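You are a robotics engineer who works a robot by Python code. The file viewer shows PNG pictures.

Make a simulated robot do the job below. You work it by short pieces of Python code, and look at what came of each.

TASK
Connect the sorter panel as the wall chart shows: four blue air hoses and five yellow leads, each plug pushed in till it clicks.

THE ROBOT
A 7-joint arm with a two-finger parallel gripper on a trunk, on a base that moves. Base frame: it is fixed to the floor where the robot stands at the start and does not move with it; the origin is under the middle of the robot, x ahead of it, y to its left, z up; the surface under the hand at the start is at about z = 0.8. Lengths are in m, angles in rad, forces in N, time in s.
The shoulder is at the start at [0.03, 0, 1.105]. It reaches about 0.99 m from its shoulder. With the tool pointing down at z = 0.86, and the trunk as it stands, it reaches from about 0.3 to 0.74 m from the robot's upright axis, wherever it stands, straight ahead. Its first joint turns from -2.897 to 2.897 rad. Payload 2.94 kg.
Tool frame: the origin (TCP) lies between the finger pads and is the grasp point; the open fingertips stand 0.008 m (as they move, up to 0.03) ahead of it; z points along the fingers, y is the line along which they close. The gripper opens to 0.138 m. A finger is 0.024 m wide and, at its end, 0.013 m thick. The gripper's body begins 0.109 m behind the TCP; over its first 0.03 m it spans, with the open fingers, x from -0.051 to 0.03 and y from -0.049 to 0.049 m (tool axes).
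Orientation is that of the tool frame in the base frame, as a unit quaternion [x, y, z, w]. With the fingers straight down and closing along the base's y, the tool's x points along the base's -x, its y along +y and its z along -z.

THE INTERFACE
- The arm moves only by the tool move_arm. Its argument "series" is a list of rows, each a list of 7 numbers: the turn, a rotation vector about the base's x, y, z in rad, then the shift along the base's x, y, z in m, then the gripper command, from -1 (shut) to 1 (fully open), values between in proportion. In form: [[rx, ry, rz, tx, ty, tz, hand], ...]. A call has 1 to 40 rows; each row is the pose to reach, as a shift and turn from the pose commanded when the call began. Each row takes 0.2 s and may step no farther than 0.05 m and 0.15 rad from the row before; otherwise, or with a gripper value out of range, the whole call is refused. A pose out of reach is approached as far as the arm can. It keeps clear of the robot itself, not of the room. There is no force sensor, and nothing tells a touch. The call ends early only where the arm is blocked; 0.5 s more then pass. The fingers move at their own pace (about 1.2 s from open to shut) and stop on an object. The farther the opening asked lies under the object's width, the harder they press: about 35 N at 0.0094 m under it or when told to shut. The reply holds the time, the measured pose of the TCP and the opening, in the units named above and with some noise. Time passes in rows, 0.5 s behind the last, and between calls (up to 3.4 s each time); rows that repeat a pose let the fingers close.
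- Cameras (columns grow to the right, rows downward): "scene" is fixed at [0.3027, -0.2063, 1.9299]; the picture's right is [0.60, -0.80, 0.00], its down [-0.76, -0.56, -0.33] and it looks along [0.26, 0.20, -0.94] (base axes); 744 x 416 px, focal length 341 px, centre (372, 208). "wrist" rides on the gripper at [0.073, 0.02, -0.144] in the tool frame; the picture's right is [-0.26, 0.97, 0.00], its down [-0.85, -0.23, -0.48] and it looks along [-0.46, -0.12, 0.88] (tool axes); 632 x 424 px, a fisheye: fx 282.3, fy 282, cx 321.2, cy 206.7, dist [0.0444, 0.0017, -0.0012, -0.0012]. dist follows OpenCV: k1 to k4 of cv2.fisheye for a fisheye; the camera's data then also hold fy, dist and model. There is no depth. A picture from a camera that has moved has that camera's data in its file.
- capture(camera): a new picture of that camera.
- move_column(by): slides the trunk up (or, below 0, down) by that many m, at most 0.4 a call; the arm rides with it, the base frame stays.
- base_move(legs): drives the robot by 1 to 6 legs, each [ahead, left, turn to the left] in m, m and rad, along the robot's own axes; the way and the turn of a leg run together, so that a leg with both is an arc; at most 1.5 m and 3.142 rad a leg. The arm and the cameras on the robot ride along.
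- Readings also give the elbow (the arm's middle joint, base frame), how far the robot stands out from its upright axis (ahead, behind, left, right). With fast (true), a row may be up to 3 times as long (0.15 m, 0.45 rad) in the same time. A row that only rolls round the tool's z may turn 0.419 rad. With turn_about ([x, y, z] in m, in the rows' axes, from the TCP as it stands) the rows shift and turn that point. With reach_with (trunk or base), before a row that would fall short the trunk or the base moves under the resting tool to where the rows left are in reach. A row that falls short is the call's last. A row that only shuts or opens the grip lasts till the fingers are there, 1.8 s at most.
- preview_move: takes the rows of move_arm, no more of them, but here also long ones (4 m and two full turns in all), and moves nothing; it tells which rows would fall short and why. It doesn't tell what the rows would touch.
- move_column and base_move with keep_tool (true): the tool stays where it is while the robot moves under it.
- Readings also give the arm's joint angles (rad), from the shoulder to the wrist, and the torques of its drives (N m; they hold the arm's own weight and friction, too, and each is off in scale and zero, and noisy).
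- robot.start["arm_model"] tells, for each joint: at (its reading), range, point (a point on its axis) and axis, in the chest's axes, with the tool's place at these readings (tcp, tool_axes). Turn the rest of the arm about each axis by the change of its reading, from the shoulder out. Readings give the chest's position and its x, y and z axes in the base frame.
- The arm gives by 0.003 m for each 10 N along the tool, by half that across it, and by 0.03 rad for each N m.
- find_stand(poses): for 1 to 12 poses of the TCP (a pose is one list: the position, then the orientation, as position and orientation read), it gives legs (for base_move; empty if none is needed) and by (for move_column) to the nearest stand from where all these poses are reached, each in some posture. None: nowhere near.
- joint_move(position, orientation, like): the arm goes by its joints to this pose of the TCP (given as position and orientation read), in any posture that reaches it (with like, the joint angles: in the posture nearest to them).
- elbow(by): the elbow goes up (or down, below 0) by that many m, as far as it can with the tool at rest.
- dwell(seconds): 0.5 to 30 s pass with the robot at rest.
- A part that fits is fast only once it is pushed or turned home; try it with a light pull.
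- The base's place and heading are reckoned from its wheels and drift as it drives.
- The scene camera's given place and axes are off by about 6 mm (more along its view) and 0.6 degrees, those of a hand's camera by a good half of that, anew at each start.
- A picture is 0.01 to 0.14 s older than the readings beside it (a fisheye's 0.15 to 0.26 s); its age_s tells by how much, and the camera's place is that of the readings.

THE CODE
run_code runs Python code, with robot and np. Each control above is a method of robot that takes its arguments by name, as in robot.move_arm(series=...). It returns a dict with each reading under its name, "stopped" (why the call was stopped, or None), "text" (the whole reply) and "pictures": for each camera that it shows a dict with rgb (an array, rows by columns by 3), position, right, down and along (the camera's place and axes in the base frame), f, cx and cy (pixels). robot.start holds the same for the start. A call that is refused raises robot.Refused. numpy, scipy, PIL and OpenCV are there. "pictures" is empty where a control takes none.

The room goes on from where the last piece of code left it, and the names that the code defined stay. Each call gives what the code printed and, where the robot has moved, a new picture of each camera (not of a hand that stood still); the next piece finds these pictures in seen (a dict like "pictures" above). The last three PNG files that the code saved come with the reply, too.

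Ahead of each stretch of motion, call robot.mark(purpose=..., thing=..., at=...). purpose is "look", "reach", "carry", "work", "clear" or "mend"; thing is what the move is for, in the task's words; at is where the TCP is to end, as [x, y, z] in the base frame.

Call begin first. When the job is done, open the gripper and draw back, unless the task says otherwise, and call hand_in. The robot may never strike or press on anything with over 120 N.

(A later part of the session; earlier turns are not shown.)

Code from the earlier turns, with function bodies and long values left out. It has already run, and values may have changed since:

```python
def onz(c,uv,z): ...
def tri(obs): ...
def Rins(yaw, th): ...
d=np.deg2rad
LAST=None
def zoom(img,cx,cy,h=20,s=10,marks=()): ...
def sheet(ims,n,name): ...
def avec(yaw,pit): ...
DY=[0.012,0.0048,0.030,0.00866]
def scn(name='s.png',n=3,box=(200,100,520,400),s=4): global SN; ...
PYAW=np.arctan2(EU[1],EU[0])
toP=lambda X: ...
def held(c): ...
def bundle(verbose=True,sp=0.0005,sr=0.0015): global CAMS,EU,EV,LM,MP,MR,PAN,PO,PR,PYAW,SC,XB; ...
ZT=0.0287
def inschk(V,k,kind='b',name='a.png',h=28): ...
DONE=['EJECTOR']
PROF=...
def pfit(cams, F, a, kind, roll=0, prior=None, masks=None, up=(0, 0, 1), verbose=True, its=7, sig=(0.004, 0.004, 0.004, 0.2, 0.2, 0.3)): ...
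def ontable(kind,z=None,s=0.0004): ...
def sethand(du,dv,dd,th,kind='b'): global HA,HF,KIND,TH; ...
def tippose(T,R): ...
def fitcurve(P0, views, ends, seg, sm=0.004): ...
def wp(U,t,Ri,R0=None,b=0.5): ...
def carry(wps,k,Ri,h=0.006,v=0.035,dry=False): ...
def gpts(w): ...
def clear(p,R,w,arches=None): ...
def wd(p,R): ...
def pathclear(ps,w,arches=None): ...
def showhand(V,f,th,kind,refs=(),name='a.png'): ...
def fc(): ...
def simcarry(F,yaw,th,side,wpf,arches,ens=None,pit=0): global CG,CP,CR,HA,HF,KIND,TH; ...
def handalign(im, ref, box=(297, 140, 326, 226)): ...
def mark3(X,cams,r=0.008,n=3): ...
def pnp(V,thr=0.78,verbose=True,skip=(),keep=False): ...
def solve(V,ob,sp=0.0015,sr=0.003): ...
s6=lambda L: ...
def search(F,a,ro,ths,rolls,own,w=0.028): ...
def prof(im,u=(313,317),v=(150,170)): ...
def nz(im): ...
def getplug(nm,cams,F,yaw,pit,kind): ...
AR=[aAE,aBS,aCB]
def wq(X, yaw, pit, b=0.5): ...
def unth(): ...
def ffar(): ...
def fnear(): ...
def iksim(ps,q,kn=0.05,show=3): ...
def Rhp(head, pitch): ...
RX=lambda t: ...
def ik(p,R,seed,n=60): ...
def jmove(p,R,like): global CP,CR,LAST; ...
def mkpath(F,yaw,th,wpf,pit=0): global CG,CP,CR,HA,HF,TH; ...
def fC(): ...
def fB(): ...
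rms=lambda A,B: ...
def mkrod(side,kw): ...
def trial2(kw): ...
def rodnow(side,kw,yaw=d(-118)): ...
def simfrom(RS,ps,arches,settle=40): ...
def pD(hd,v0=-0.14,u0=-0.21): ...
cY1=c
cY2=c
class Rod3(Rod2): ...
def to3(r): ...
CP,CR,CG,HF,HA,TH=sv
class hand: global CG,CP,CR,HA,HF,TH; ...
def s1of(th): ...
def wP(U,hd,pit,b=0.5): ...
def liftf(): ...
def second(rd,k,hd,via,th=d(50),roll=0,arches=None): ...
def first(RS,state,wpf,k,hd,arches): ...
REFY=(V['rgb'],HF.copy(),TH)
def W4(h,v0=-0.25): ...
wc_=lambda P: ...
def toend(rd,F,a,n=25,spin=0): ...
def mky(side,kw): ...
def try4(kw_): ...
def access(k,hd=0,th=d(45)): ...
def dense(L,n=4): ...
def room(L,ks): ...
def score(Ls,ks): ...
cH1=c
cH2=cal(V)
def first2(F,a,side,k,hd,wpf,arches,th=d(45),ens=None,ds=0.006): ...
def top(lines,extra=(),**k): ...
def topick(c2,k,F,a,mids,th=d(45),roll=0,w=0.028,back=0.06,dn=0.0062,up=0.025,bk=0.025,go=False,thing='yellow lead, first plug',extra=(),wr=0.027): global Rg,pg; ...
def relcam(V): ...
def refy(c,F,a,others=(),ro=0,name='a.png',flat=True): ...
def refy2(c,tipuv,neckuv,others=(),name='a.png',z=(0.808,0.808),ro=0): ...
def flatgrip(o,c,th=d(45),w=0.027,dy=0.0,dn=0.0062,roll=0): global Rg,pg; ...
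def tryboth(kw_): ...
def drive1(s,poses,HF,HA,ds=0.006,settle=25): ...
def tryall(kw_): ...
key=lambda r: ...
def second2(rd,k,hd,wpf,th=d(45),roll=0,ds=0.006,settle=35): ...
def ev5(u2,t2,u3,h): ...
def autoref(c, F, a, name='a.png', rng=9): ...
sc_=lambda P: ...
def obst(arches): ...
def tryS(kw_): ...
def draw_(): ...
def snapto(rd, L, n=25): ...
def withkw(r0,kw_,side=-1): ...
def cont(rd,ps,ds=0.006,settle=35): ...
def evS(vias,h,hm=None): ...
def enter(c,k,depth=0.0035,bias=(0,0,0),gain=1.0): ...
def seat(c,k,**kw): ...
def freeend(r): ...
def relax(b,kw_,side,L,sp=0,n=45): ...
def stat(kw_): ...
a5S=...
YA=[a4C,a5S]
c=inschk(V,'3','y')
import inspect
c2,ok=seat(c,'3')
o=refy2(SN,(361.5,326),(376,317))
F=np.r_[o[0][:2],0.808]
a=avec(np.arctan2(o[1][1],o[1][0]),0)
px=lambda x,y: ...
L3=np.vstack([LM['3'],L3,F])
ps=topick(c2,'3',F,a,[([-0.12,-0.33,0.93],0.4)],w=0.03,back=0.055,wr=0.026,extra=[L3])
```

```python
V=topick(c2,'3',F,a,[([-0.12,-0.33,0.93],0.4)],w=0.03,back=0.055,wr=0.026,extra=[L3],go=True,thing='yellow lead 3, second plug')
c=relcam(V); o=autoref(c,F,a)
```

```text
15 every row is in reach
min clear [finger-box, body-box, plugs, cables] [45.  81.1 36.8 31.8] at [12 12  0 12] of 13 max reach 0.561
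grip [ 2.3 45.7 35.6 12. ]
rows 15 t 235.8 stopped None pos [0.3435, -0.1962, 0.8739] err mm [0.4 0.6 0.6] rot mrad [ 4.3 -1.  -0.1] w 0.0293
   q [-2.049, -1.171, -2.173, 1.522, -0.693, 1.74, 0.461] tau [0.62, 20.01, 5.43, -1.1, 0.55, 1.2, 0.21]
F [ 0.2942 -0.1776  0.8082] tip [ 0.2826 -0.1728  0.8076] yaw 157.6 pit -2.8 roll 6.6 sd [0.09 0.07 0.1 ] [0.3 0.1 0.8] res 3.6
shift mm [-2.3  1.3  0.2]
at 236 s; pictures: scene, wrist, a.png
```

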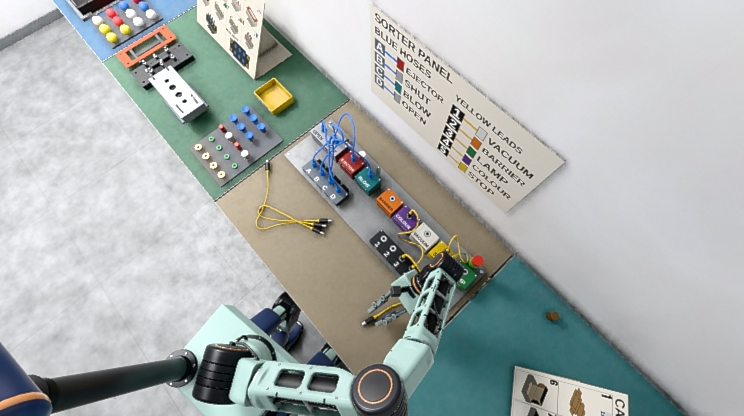

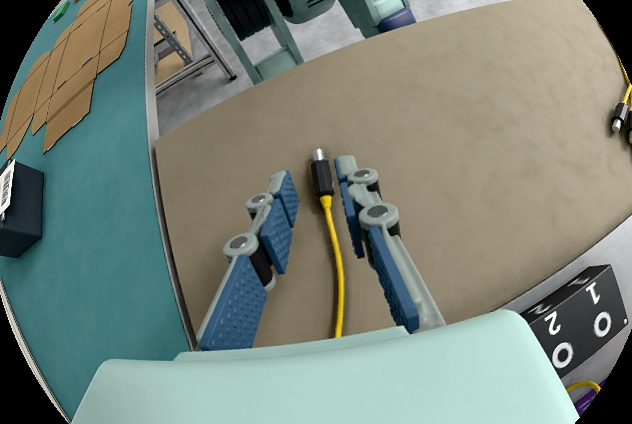

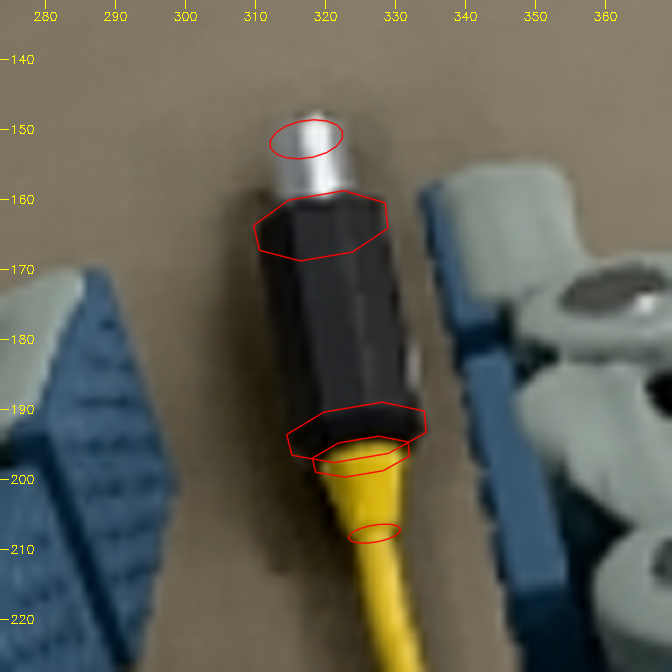

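```python
V,c=flatgrip(o,c,w=0.03,dy=0.0003)
```

```text
[ 2.3 47.2 37.8 42.4]
rows 7 t 237.9 stopped None pos [0.3239, -0.1883, 0.8302] err mm [-0.2  1.4 -0.1] rot mrad [ 2.8 -3.7 -0.7] w 0.0156
   q [-2.023, -1.222, -2.21, 1.592, -0.733, 1.644, 0.494] tau [1.0, 19.14, 5.31, -1.2, 0.66, 1.26, 0.16]
no sockets seen
F in tool [ 0.0068 -0.0003  0.0387] theta 45.0 ay 0.000
du,dv [-0.5 -1.7] dd -1.7
at 238 s; pictures: scene, wrist, a.png
```

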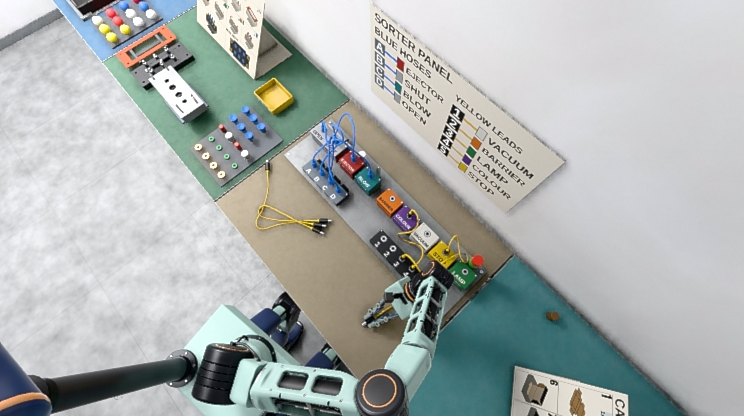

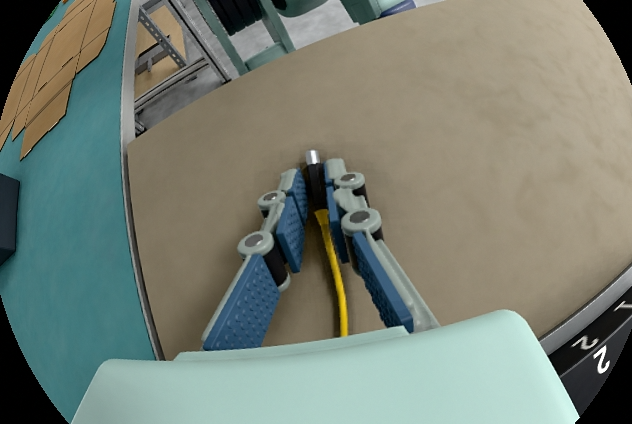

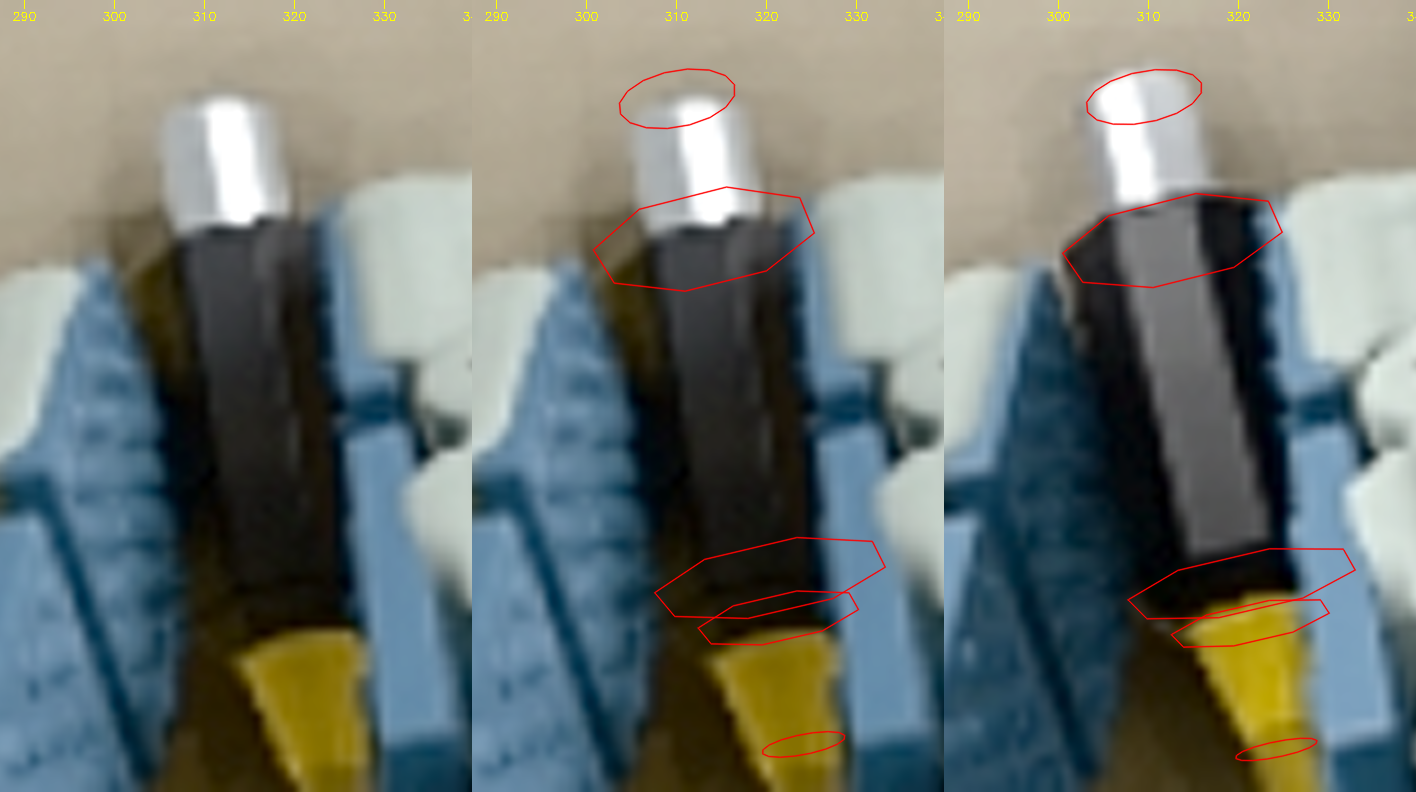

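```python
sethand(1.0,1.3,-0.0023,d(45),'y'); showhand(V,HF,d(45),'y',[REFY],name='a.png')
U=toP(CP+CR@(HF+0.0125*HA)); print(U)
Ri=Rins(PYAW+d(15),TH)
W=[wp(U+[0,0,0.05],0.1,Ri),wp([-0.1,-0.46,0.89],0.8,Ri),wp([0.03,-0.50,0.905],1,Ri)]
ps=carry(W,'LAMP',Ri,dry=True); iksim(ps,LAST['joint angles'],kn=0); pathclear(ps[3:],0.016)
for h in (0,5,10,15,20):
    R_=Rins(PYAW+d(h),TH); print(h,clear(tippose(LM['LAMP']+[0,0,-0.0125],R_),R_,0.026))
```

```text
HF [0.0048 0.0006 0.0375] tip [0.0136 0.0006 0.0463]
du,dv [1.  1.3] dd -2.3
[-0.2308 -0.3776  0.8072]
22 every row is in reach
[[-2.   -1.19 -2.19  1.62 -0.73  1.63  0.5   0.  ]
 [-1.81 -1.01 -2.02  1.82 -0.77  1.47  0.44  0.  ]
 [-1.55 -0.92 -1.84  1.99 -0.88  1.2   0.31  0.  ]
 [-1.29 -0.94 -1.7   2.12 -1.02  0.9   0.19  0.  ]
 [-1.2  -1.1  -1.69  2.1  -1.19  0.63  0.04  0.  ]
 [-1.38 -1.22 -1.75  1.89 -1.25  0.52 -0.04  0.  ]
 [-1.53 -1.25 -1.82  1.78 -1.3   0.48  0.01  0.  ]
 [-1.54 -1.26 -1.86  1.78 -1.32  0.45  0.02  0.  ]]
[-1.54 -1.26 -1.86  1.78 -1.32  0.45  0.02  0.  ]
min clear [finger-box, body-box, plugs, cables] [ 19.9 128.4  19.8  27.7] at [18 18 17 18] of 19 max reach 0.501
0 [ 1.7 97.2 23.6 18.1]
5 [  1.7 102.   22.7  19.5]
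10 [  1.7 108.5  21.5  21.1]
15 [  1.7 113.6  20.2  22.8]
20 [  1.7 112.7  19.   24.7]
at 238 s; pictures: scene, wrist, a.png
```

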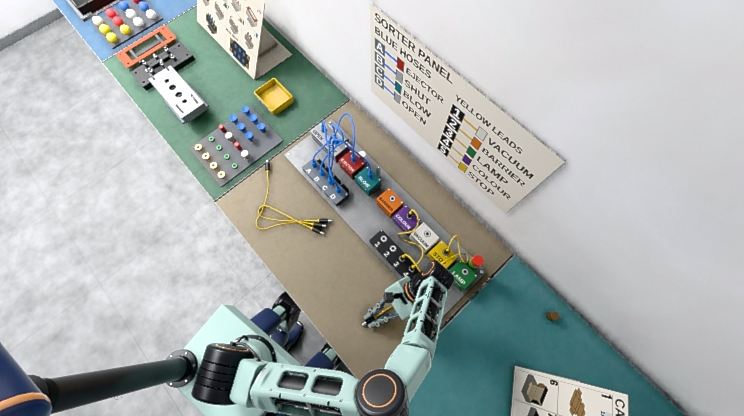

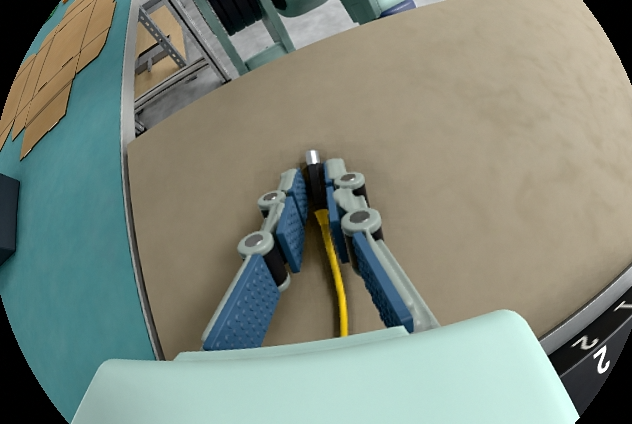

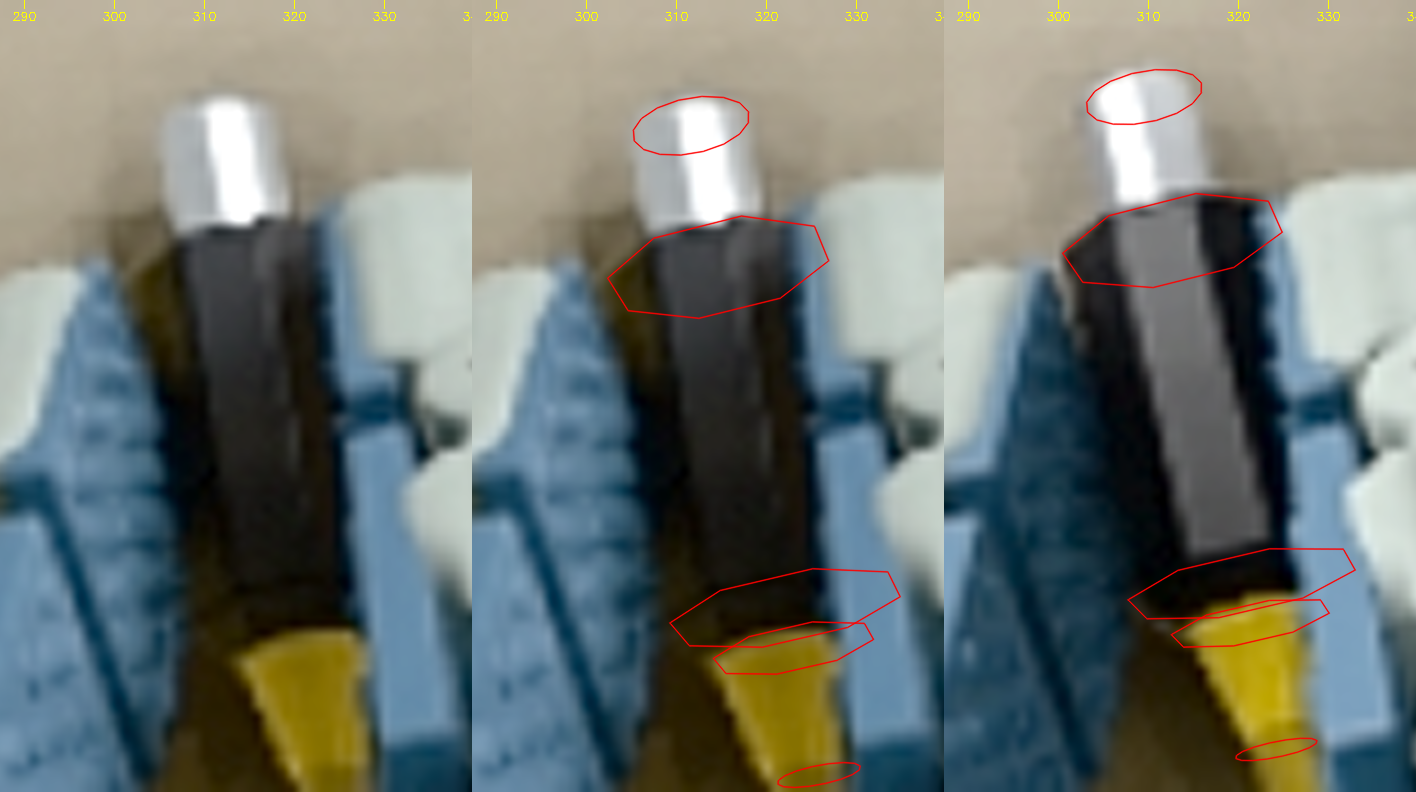

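```python
V=carry(W,'LAMP',Ri,v=0.034); c=inschk(V,'LAMP','y'); scn(box=(340,170,540,350),s=7)
```

```text
22 every row is in reach
rows 22 t 242.6 stopped None pos [0.5782, -0.3358, 0.9094] err mm [-0.5  0.1  0.7] rot mrad [ 3.4  3.3 -1. ] w 0.0156
   q [-1.546, -1.23, -1.88, 1.777, -1.274, 0.431, -0.005] tau [0.84, 17.94, 8.71, -1.43, 0.0, -1.26, 0.18]
pnp ['LAMP', "'VACUUM", "'STOP", "'LAMP"] [-0.  -0.   2.7 -0.4  0.1 -0.5] rms 0.30 sd [0.37 0.12 0.24]
tip-socket mm [-1.   0.   8.6] axis [ 0.     0.002 -1.   ] tcp-cmd [-1.  -0.1  2. ]
at 243 s; pictures: scene, wrist, a.png, s.png
```

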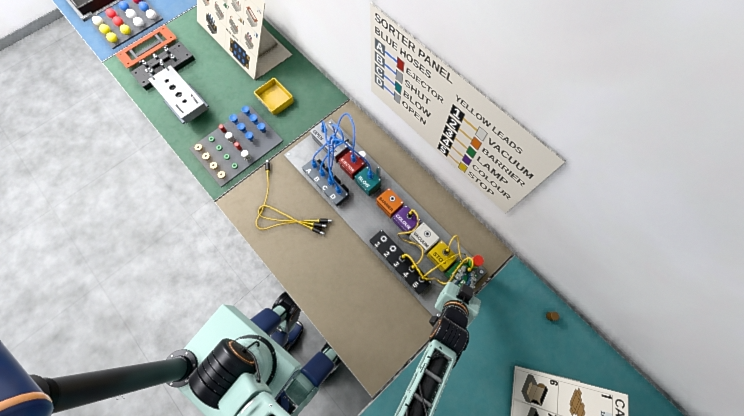

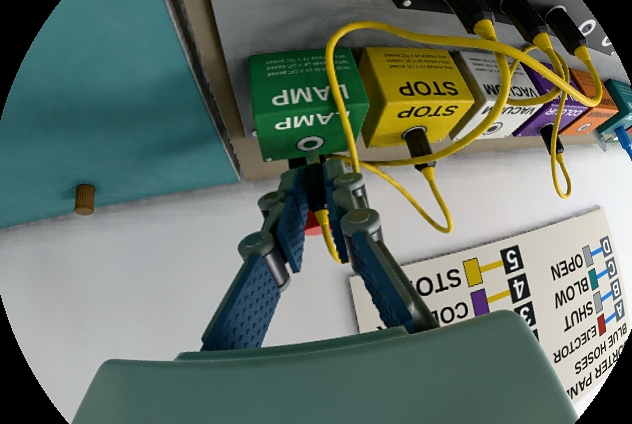

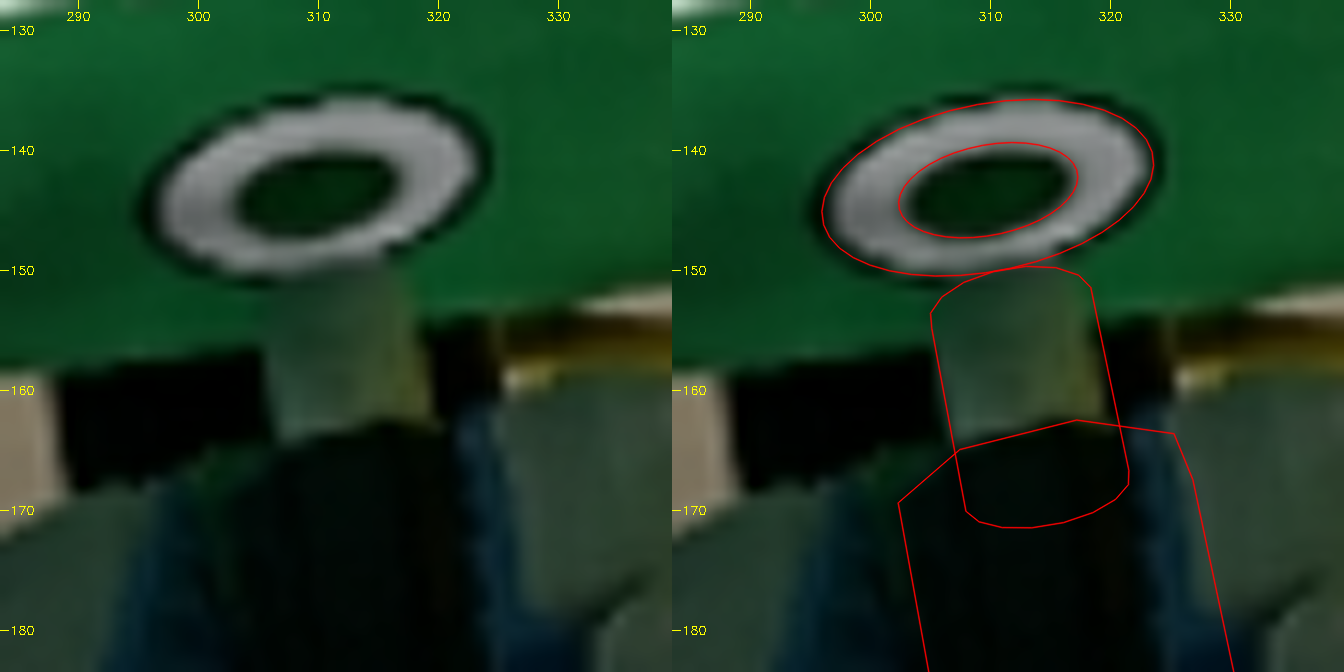

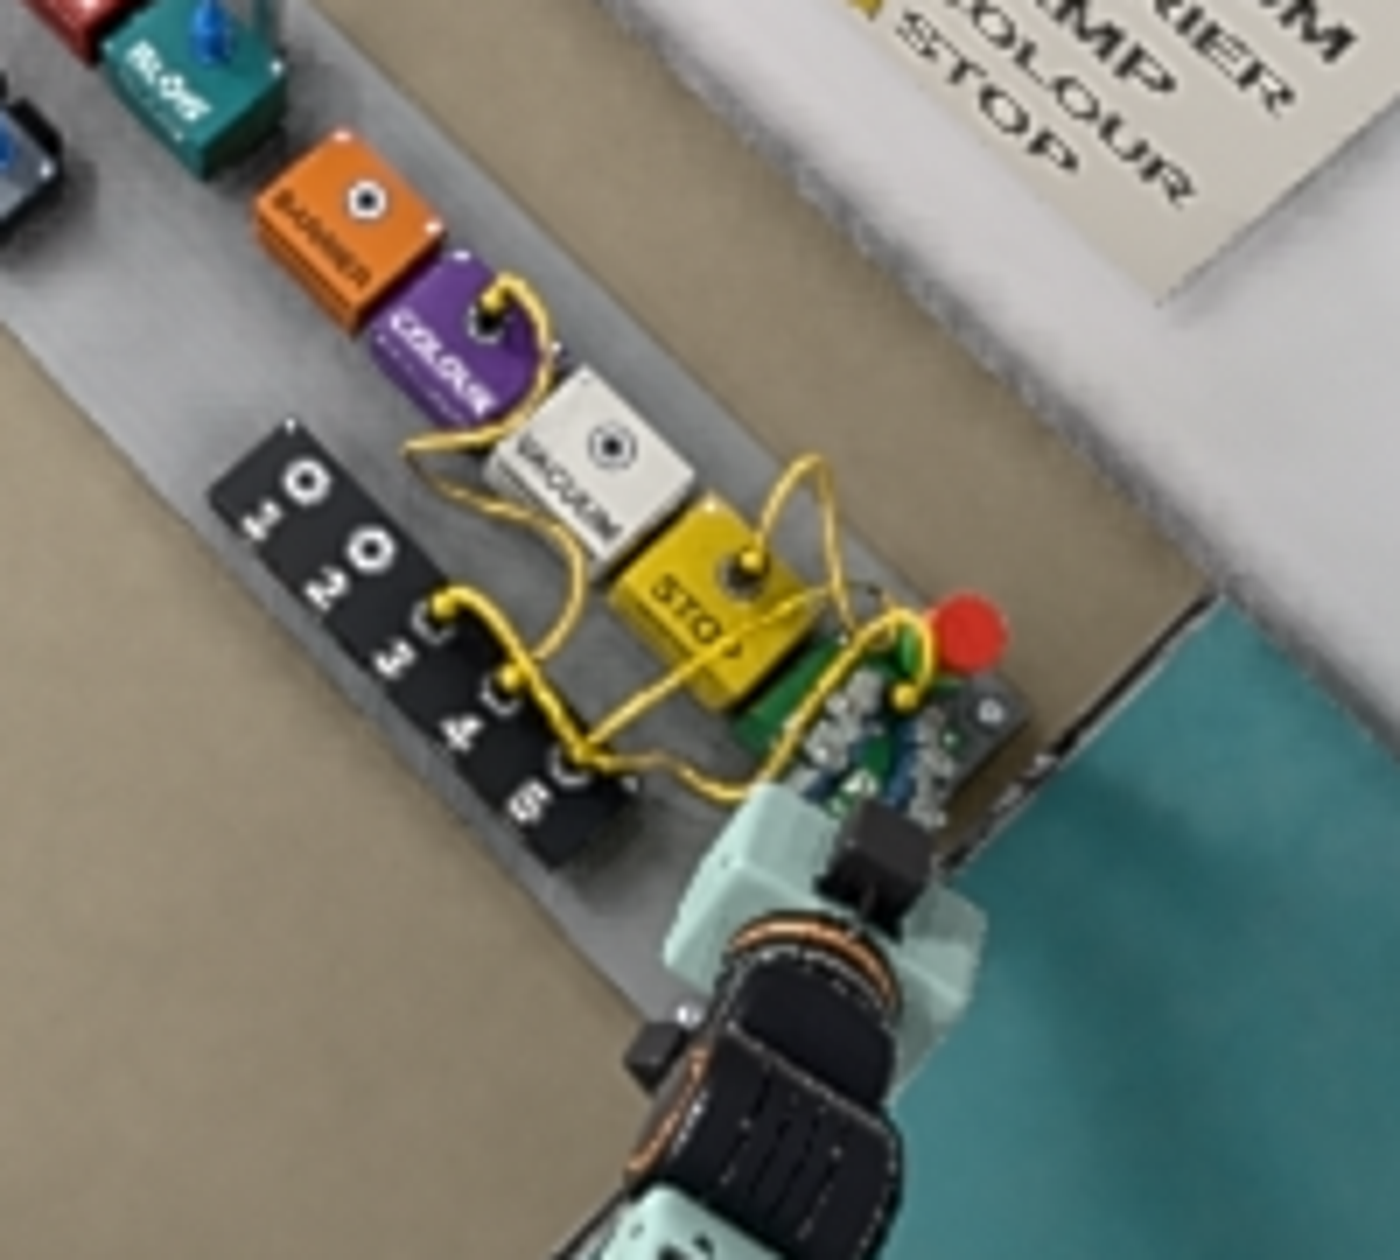

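```python
sethand(0.4,1.3,-0.0023,d(45),'y')
px=lambda x,y:(340+x/7-0.43,170+y/7-0.43)
sp=[px(*p) for p in [(440,605),(455,592),(500,630),(545,710),(590,757),(660,765),(730,797),(770,770),(810,705),(850,655),(900,617),(925,640),(915,685)]]
wpx=[(590,68),(599,92),(590,104),(560,85),(520,57),(470,42),(420,33),(370,24),(340,32),(329,60),(335,95),(348,130),(356,165),(338,260),(328,240)]
Fh,ah=held(c)
zs=[0.885,0.91,0.91,0.89,0.87,0.85,0.85,0.87,0.89,0.91,0.945,0.955,0.935]
G=np.array([onz(SN,np.array(p),z) for p,z in zip(sp,zs)]); G=np.vstack([LM['3']+[0,0,0.04],G[1:],Fh-0.04*ah])
def resamp(G,n):
    s=np.r_[0,np.cumsum(np.linalg.norm(np.diff(G,axis=0),axis=1))]; t=np.linspace(0,s[-1],n); return np.column_stack([np.interp(t,s,G[:,i]) for i in range(3)]),s[-1]
P0,Ls=resamp(G,25); print(Ls, np.linalg.norm(np.diff(a5S,axis=0),axis=1).sum(), len(a5S))
P=fitcurve(P0,[(SN,sp),(c,wpx)],{0:(LM['3']+[0,0,0.04],0.001),1:(LM['3']+[0,0,0.056],0.003),24:(Fh-0.04*ah,0.001),23:(Fh-0.056*ah,0.003)},0.40/24)
print(toP(P).round(3)); print(clear(c['tp'],c['tR'],0.016,[P[:-3]]),clear(c['tp']-[0,0,0.02],c['tR'],0.026,[P[:-3]]))
a3L=np.vstack([LM['3'],P,Fh])
```

```text
HF [0.0049 0.0002 0.0375] tip [0.0137 0.0002 0.0463]
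0.3951371679129498 0.4566420255423372 23
cost 36.5 len 0.4034217157386132
[[ 0.001 -0.314  0.875]
 [ 0.003 -0.317  0.892]
 [ 0.003 -0.328  0.904]
 [ 0.002 -0.344  0.91 ]
 [-0.    -0.361  0.909]
 [-0.003 -0.377  0.903]
 [-0.004 -0.392  0.894]
 [-0.    -0.404  0.882]
 [ 0.008 -0.414  0.871]
 [ 0.016 -0.422  0.858]
 [ 0.023 -0.433  0.846]
 [ 0.028 -0.446  0.836]
 [ 0.037 -0.458  0.832]
 [ 0.05  -0.465  0.836]
 [ 0.064 -0.464  0.846]
 [ 0.076 -0.459  0.857]
 [ 0.087 -0.454  0.87 ]
 [ 0.099 -0.451  0.882]
 [ 0.11  -0.449  0.896]
 [ 0.12  -0.448  0.91 ]
 [ 0.126 -0.451  0.926]
 [ 0.126 -0.459  0.94 ]
 [ 0.12  -0.47   0.946]
 [ 0.112 -0.478  0.938]
 [ 0.109 -0.478  0.921]]
[ 21.9 130.6  20.8   3.4] [  2.2 114.3  21.2  -1.8]
at 243 s; pictures: none, as the robot has not moved
```

```python
c2,ok=seat(c,'LAMP'); print(ok)
```

```text
off [-1.  -0.4  8. ]
rows 4 t 243.7 stopped None pos [0.5781, -0.3362, 0.8994] err mm [-1.6 -0.7  2.2] rot mrad [ 1.  -1.2  0.1] w 0.0156
   q [-1.552, -1.25, -1.892, 1.777, -1.312, 0.417, 0.016] tau [0.98, 17.1, 6.54, -0.48, -0.09, -0.45, 0.18]
pnp ["'COLOUR", "'STOP", "'LAMP"] [ 0.5  1.4  2.2 -0.7  0.1 -6.7] rms 0.92 sd [0.76 0.15 0.46]
tip-socket mm [ 0.5 -0.2 -2. ] axis [ 0.005  0.001 -1.   ] tcp-cmd [-0.7 -0.1  2.9]
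rows 5 t 245.1 stopped None pos [0.5786, -0.3354, 0.8907] err mm [-0.8 -0.  12.6] rot mrad [ -2.7 -22.9   0.4] w 0.0156
   q [-1.571, -1.22, -1.96, 1.782, -1.281, 0.332, 0.0] tau [0.11, 10.41, -2.34, 1.31, -0.07, 2.72, 0.23]
pressed: face-socket mm [0.3 0.  0.3] tcp-cmd [-1.1 -0.  11.9]
rows 3 t 246.0 stopped None pos [0.5795, -0.3355, 0.8909] err mm [ 0.1 -0.1 -3.1] rot mrad [1.9 3.3 2.7] w 0.0156
   q [-1.574, -1.213, -1.946, 1.775, -1.258, 0.37, -0.009] tau [1.24, 20.08, 10.68, -2.53, 0.12, -1.75, 0.12]
pulled: face-socket mm [0.4 0.1 0. ] tcp-cmd [-0.1 -0.1 -3.7]
True
at 246 s; pictures: scene, wrist, e.png, a.png
```

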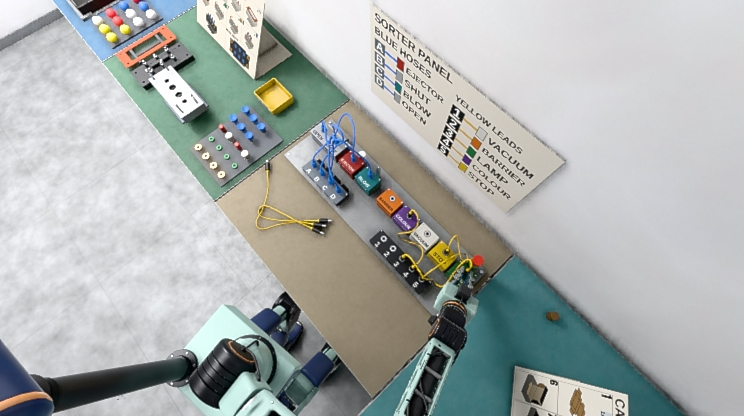

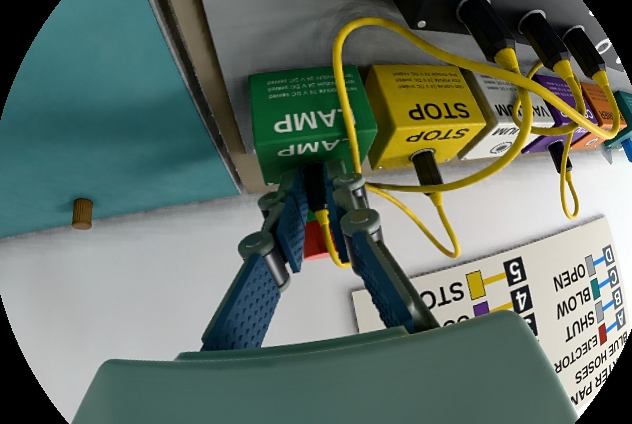

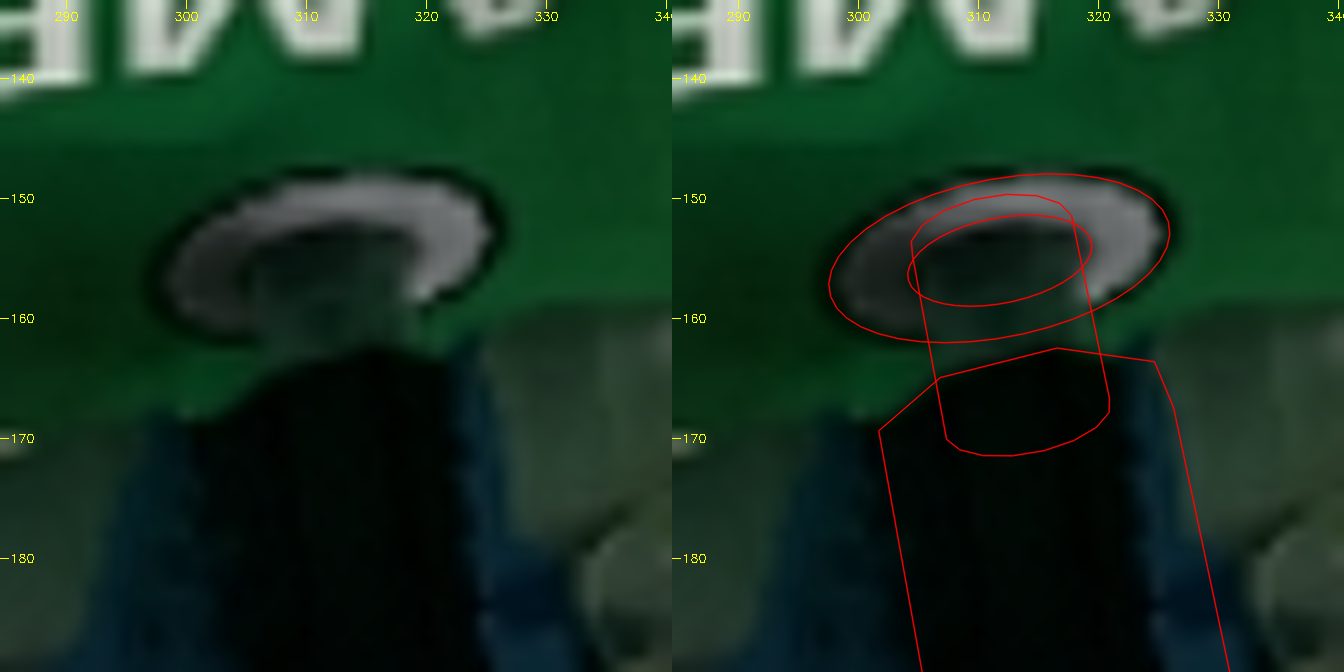

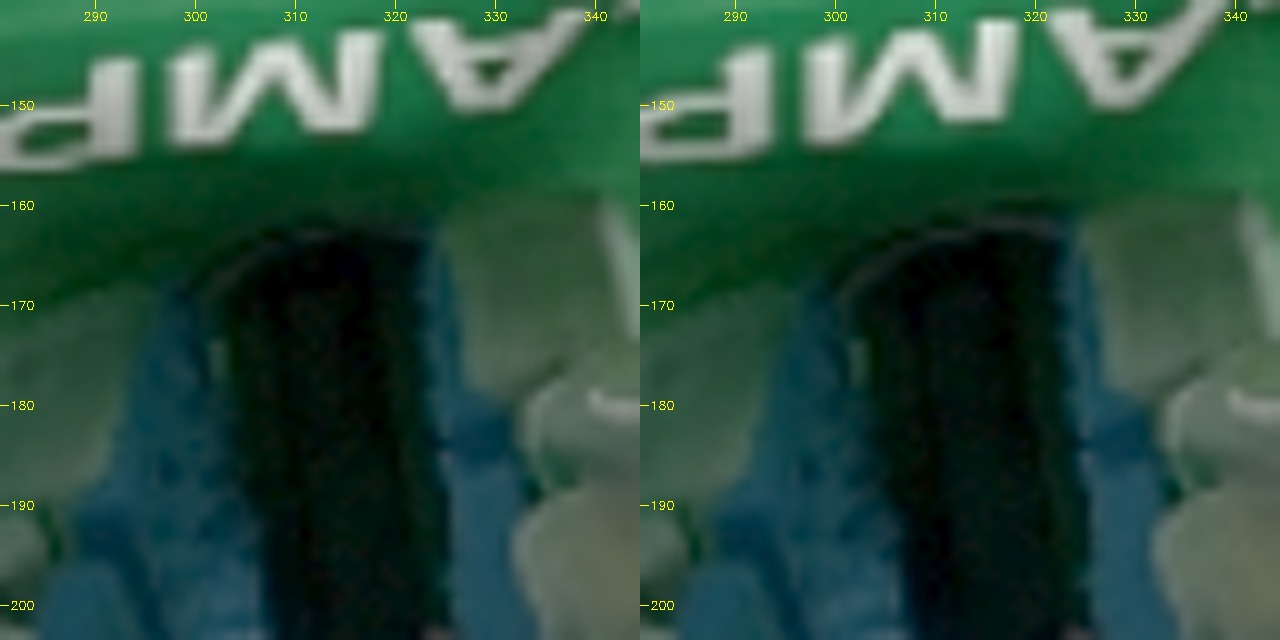

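```python
DONE.append('LAMP'); a3L[-8:]-=np.linspace(0,1,8)[:,None]*[0,0,0.02]; AR.append(a3L); YA.append(a3L)
scn(box=(240,145,350,250),s=12,n=4)
sheet([q['rgb'] for q in (cY1,cY2,cH1,cH2)],2,'a.png')
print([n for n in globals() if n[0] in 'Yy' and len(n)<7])
```

```text
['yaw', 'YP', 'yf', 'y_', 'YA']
at 246 s; pictures: s.png, a.png
```

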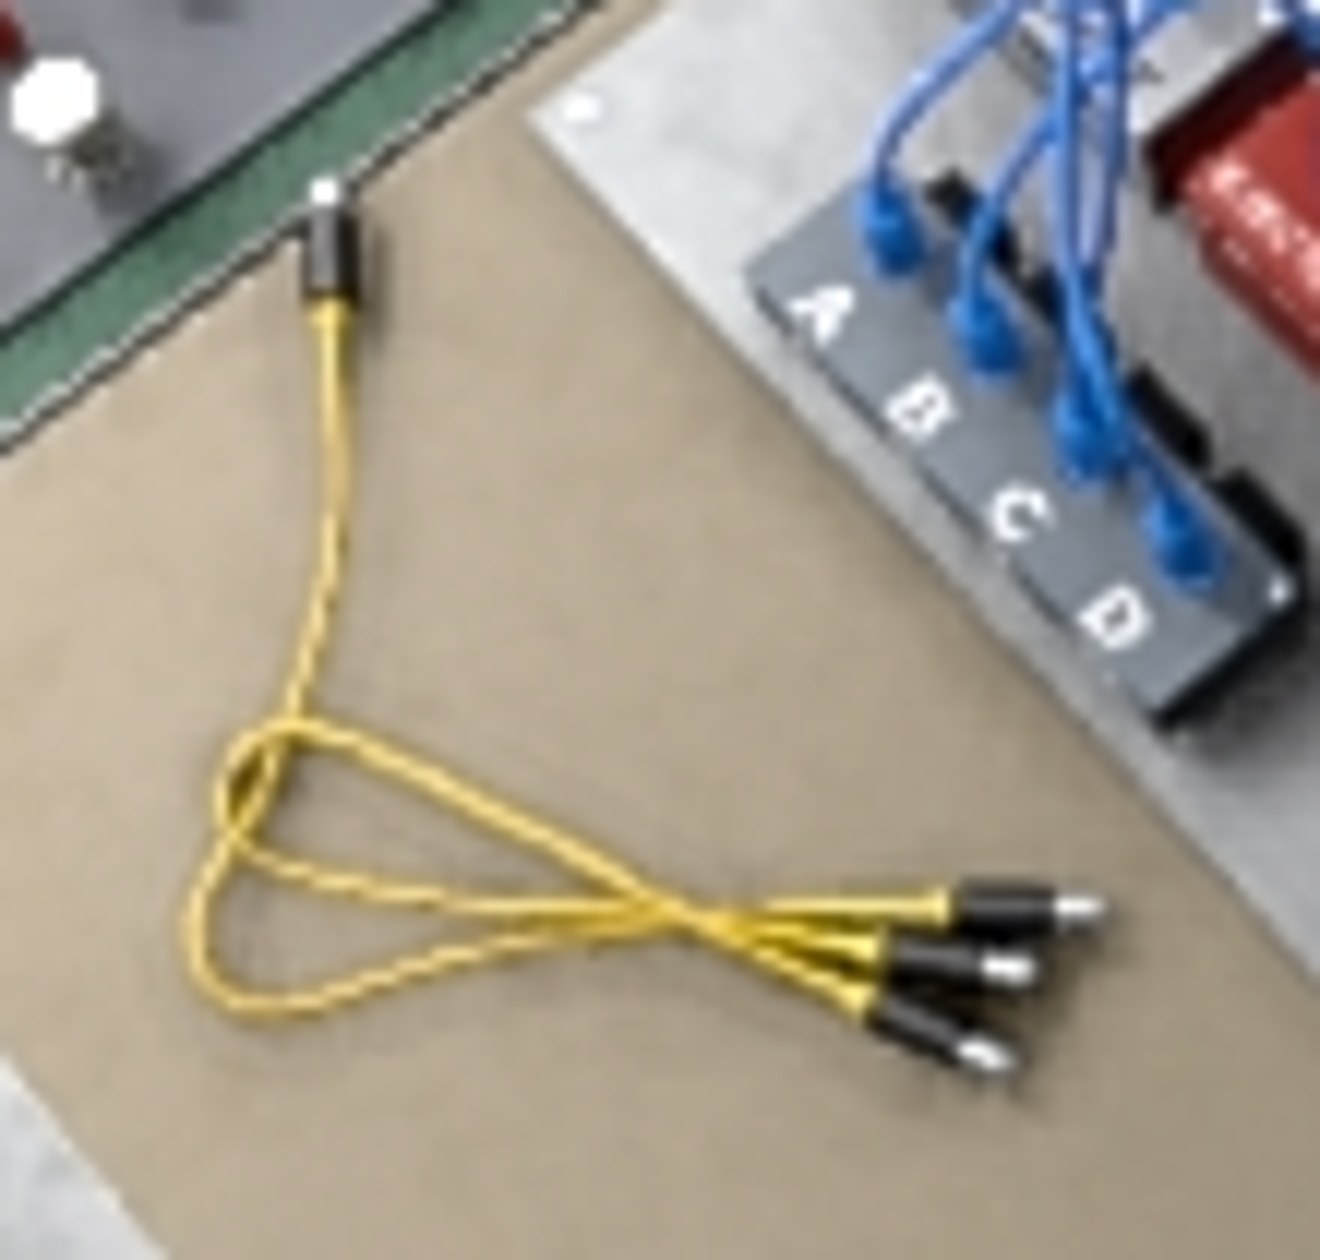

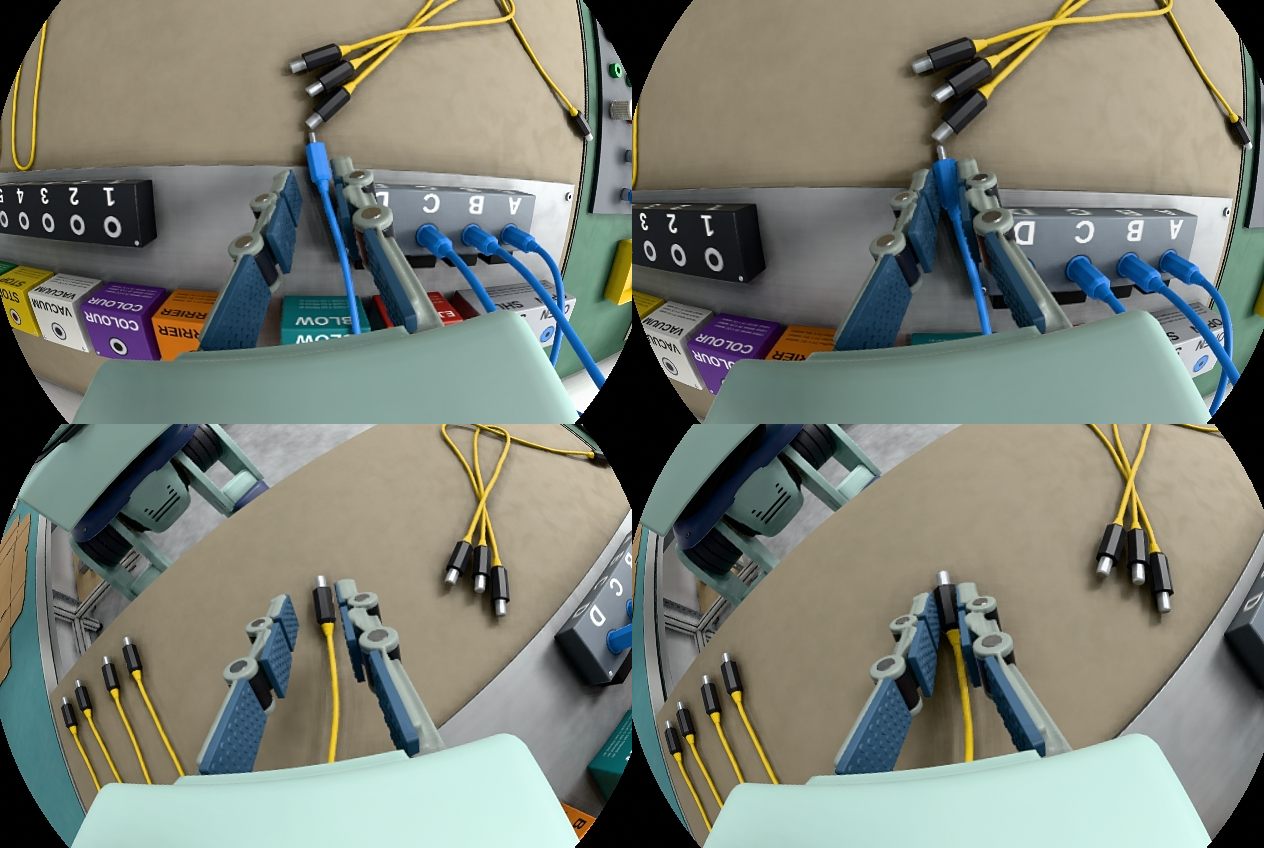

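```python
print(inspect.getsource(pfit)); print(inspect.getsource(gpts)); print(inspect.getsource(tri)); print(PROF['y'],DY,ZT); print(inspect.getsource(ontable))
sheet([zoom(cY1['rgb'],325,85,h=52,s=7),zoom(cY2['rgb'],325,90,h=60,s=6),zoom(cH1['rgb'],476,152,h=52,s=7),zoom(cH2['rgb'],502,142,h=52,s=7)],2,'a.png')
```

```text
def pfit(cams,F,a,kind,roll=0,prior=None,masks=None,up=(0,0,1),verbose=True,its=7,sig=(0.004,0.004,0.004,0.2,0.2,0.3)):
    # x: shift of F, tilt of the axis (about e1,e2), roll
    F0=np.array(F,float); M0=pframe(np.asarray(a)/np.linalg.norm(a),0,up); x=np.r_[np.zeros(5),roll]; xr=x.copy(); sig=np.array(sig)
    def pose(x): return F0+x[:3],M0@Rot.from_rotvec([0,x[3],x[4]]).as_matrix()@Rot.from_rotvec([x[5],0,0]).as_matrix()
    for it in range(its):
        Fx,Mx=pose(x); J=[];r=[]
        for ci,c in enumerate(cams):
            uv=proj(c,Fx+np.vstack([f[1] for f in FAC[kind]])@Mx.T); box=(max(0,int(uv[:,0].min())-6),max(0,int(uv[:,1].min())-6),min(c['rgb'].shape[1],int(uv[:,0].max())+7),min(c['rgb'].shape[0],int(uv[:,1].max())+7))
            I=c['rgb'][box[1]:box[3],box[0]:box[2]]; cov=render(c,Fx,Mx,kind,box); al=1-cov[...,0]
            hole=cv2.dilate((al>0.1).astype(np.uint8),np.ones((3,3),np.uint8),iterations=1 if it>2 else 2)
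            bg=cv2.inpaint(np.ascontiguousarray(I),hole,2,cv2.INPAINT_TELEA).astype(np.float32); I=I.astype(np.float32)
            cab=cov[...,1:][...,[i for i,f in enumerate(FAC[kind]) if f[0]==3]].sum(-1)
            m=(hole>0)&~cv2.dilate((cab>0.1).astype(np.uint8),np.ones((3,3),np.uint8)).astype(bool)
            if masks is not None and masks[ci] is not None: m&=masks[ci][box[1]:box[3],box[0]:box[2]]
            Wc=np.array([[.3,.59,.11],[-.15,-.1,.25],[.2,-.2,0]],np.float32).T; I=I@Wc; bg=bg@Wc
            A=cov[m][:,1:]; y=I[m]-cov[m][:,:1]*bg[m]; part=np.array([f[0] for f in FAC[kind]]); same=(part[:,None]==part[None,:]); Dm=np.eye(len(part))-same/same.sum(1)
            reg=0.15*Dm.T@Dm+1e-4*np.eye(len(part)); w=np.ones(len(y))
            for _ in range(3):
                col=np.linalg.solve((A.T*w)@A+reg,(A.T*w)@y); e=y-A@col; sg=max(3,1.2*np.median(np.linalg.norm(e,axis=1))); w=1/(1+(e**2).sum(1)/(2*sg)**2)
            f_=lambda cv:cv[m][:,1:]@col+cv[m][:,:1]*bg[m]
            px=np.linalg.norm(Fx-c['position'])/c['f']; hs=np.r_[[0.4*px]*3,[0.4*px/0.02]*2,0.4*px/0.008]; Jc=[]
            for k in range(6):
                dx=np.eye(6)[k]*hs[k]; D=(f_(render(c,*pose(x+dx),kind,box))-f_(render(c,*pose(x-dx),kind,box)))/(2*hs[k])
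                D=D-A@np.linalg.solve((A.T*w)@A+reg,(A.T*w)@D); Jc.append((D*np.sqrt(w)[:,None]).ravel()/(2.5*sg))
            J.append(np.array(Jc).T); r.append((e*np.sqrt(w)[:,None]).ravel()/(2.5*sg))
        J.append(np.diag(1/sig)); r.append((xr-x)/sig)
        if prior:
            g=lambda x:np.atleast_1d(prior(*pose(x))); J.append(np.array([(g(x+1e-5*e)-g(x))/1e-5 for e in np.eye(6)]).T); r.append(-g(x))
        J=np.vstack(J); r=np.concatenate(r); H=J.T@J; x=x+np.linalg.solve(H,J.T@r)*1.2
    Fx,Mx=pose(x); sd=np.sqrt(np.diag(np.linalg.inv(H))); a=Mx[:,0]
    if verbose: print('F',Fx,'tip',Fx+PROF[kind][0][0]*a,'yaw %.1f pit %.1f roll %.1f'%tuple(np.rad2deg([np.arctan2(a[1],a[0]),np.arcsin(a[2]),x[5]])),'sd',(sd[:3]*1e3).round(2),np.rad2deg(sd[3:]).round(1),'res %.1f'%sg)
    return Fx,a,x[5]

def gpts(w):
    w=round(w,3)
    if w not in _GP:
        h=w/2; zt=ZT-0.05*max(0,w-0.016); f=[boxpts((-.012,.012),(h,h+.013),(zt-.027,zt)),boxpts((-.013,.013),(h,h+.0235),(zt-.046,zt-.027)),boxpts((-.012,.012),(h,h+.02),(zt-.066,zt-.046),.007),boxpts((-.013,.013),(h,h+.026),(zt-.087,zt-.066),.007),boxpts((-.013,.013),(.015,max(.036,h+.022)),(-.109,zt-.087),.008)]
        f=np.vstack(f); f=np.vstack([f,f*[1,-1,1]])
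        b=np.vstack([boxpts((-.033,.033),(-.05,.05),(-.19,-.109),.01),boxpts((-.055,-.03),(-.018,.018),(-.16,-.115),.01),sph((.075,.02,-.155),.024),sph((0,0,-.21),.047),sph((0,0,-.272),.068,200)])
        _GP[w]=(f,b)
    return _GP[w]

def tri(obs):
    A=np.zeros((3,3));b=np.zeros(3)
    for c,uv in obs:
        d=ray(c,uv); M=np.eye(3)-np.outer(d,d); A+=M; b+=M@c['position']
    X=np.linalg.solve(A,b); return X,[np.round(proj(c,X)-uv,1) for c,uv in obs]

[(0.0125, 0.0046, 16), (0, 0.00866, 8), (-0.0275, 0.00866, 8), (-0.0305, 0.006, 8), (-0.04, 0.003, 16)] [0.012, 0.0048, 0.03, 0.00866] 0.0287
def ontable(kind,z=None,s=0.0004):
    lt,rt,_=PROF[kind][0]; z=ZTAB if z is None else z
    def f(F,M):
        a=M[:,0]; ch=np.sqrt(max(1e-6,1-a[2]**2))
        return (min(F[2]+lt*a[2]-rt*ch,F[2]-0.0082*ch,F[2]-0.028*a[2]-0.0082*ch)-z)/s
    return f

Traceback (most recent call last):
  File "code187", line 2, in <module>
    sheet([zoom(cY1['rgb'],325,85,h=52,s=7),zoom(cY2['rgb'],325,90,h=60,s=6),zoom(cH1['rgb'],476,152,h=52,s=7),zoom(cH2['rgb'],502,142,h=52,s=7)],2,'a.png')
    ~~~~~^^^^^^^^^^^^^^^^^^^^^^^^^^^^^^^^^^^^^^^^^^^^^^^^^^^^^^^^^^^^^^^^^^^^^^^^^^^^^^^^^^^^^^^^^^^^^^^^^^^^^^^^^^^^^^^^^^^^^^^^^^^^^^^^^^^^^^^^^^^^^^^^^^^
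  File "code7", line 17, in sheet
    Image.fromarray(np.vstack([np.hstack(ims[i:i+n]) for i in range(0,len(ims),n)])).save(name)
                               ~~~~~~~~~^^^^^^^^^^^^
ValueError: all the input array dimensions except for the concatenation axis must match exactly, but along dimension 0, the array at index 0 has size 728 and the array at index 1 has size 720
at 246 s; pictures: none, as the robot has not moved
```

```python
sheet([zoom(cY1['rgb'],325,85,h=56,s=7),zoom(cY2['rgb'],325,90,h=56,s=7),zoom(cH1['rgb'],476,152,h=56,s=7),zoom(cH2['rgb'],502,142,h=56,s=7)],2,'a.png')
```

```text
at 246 s; pictures: a.png
```

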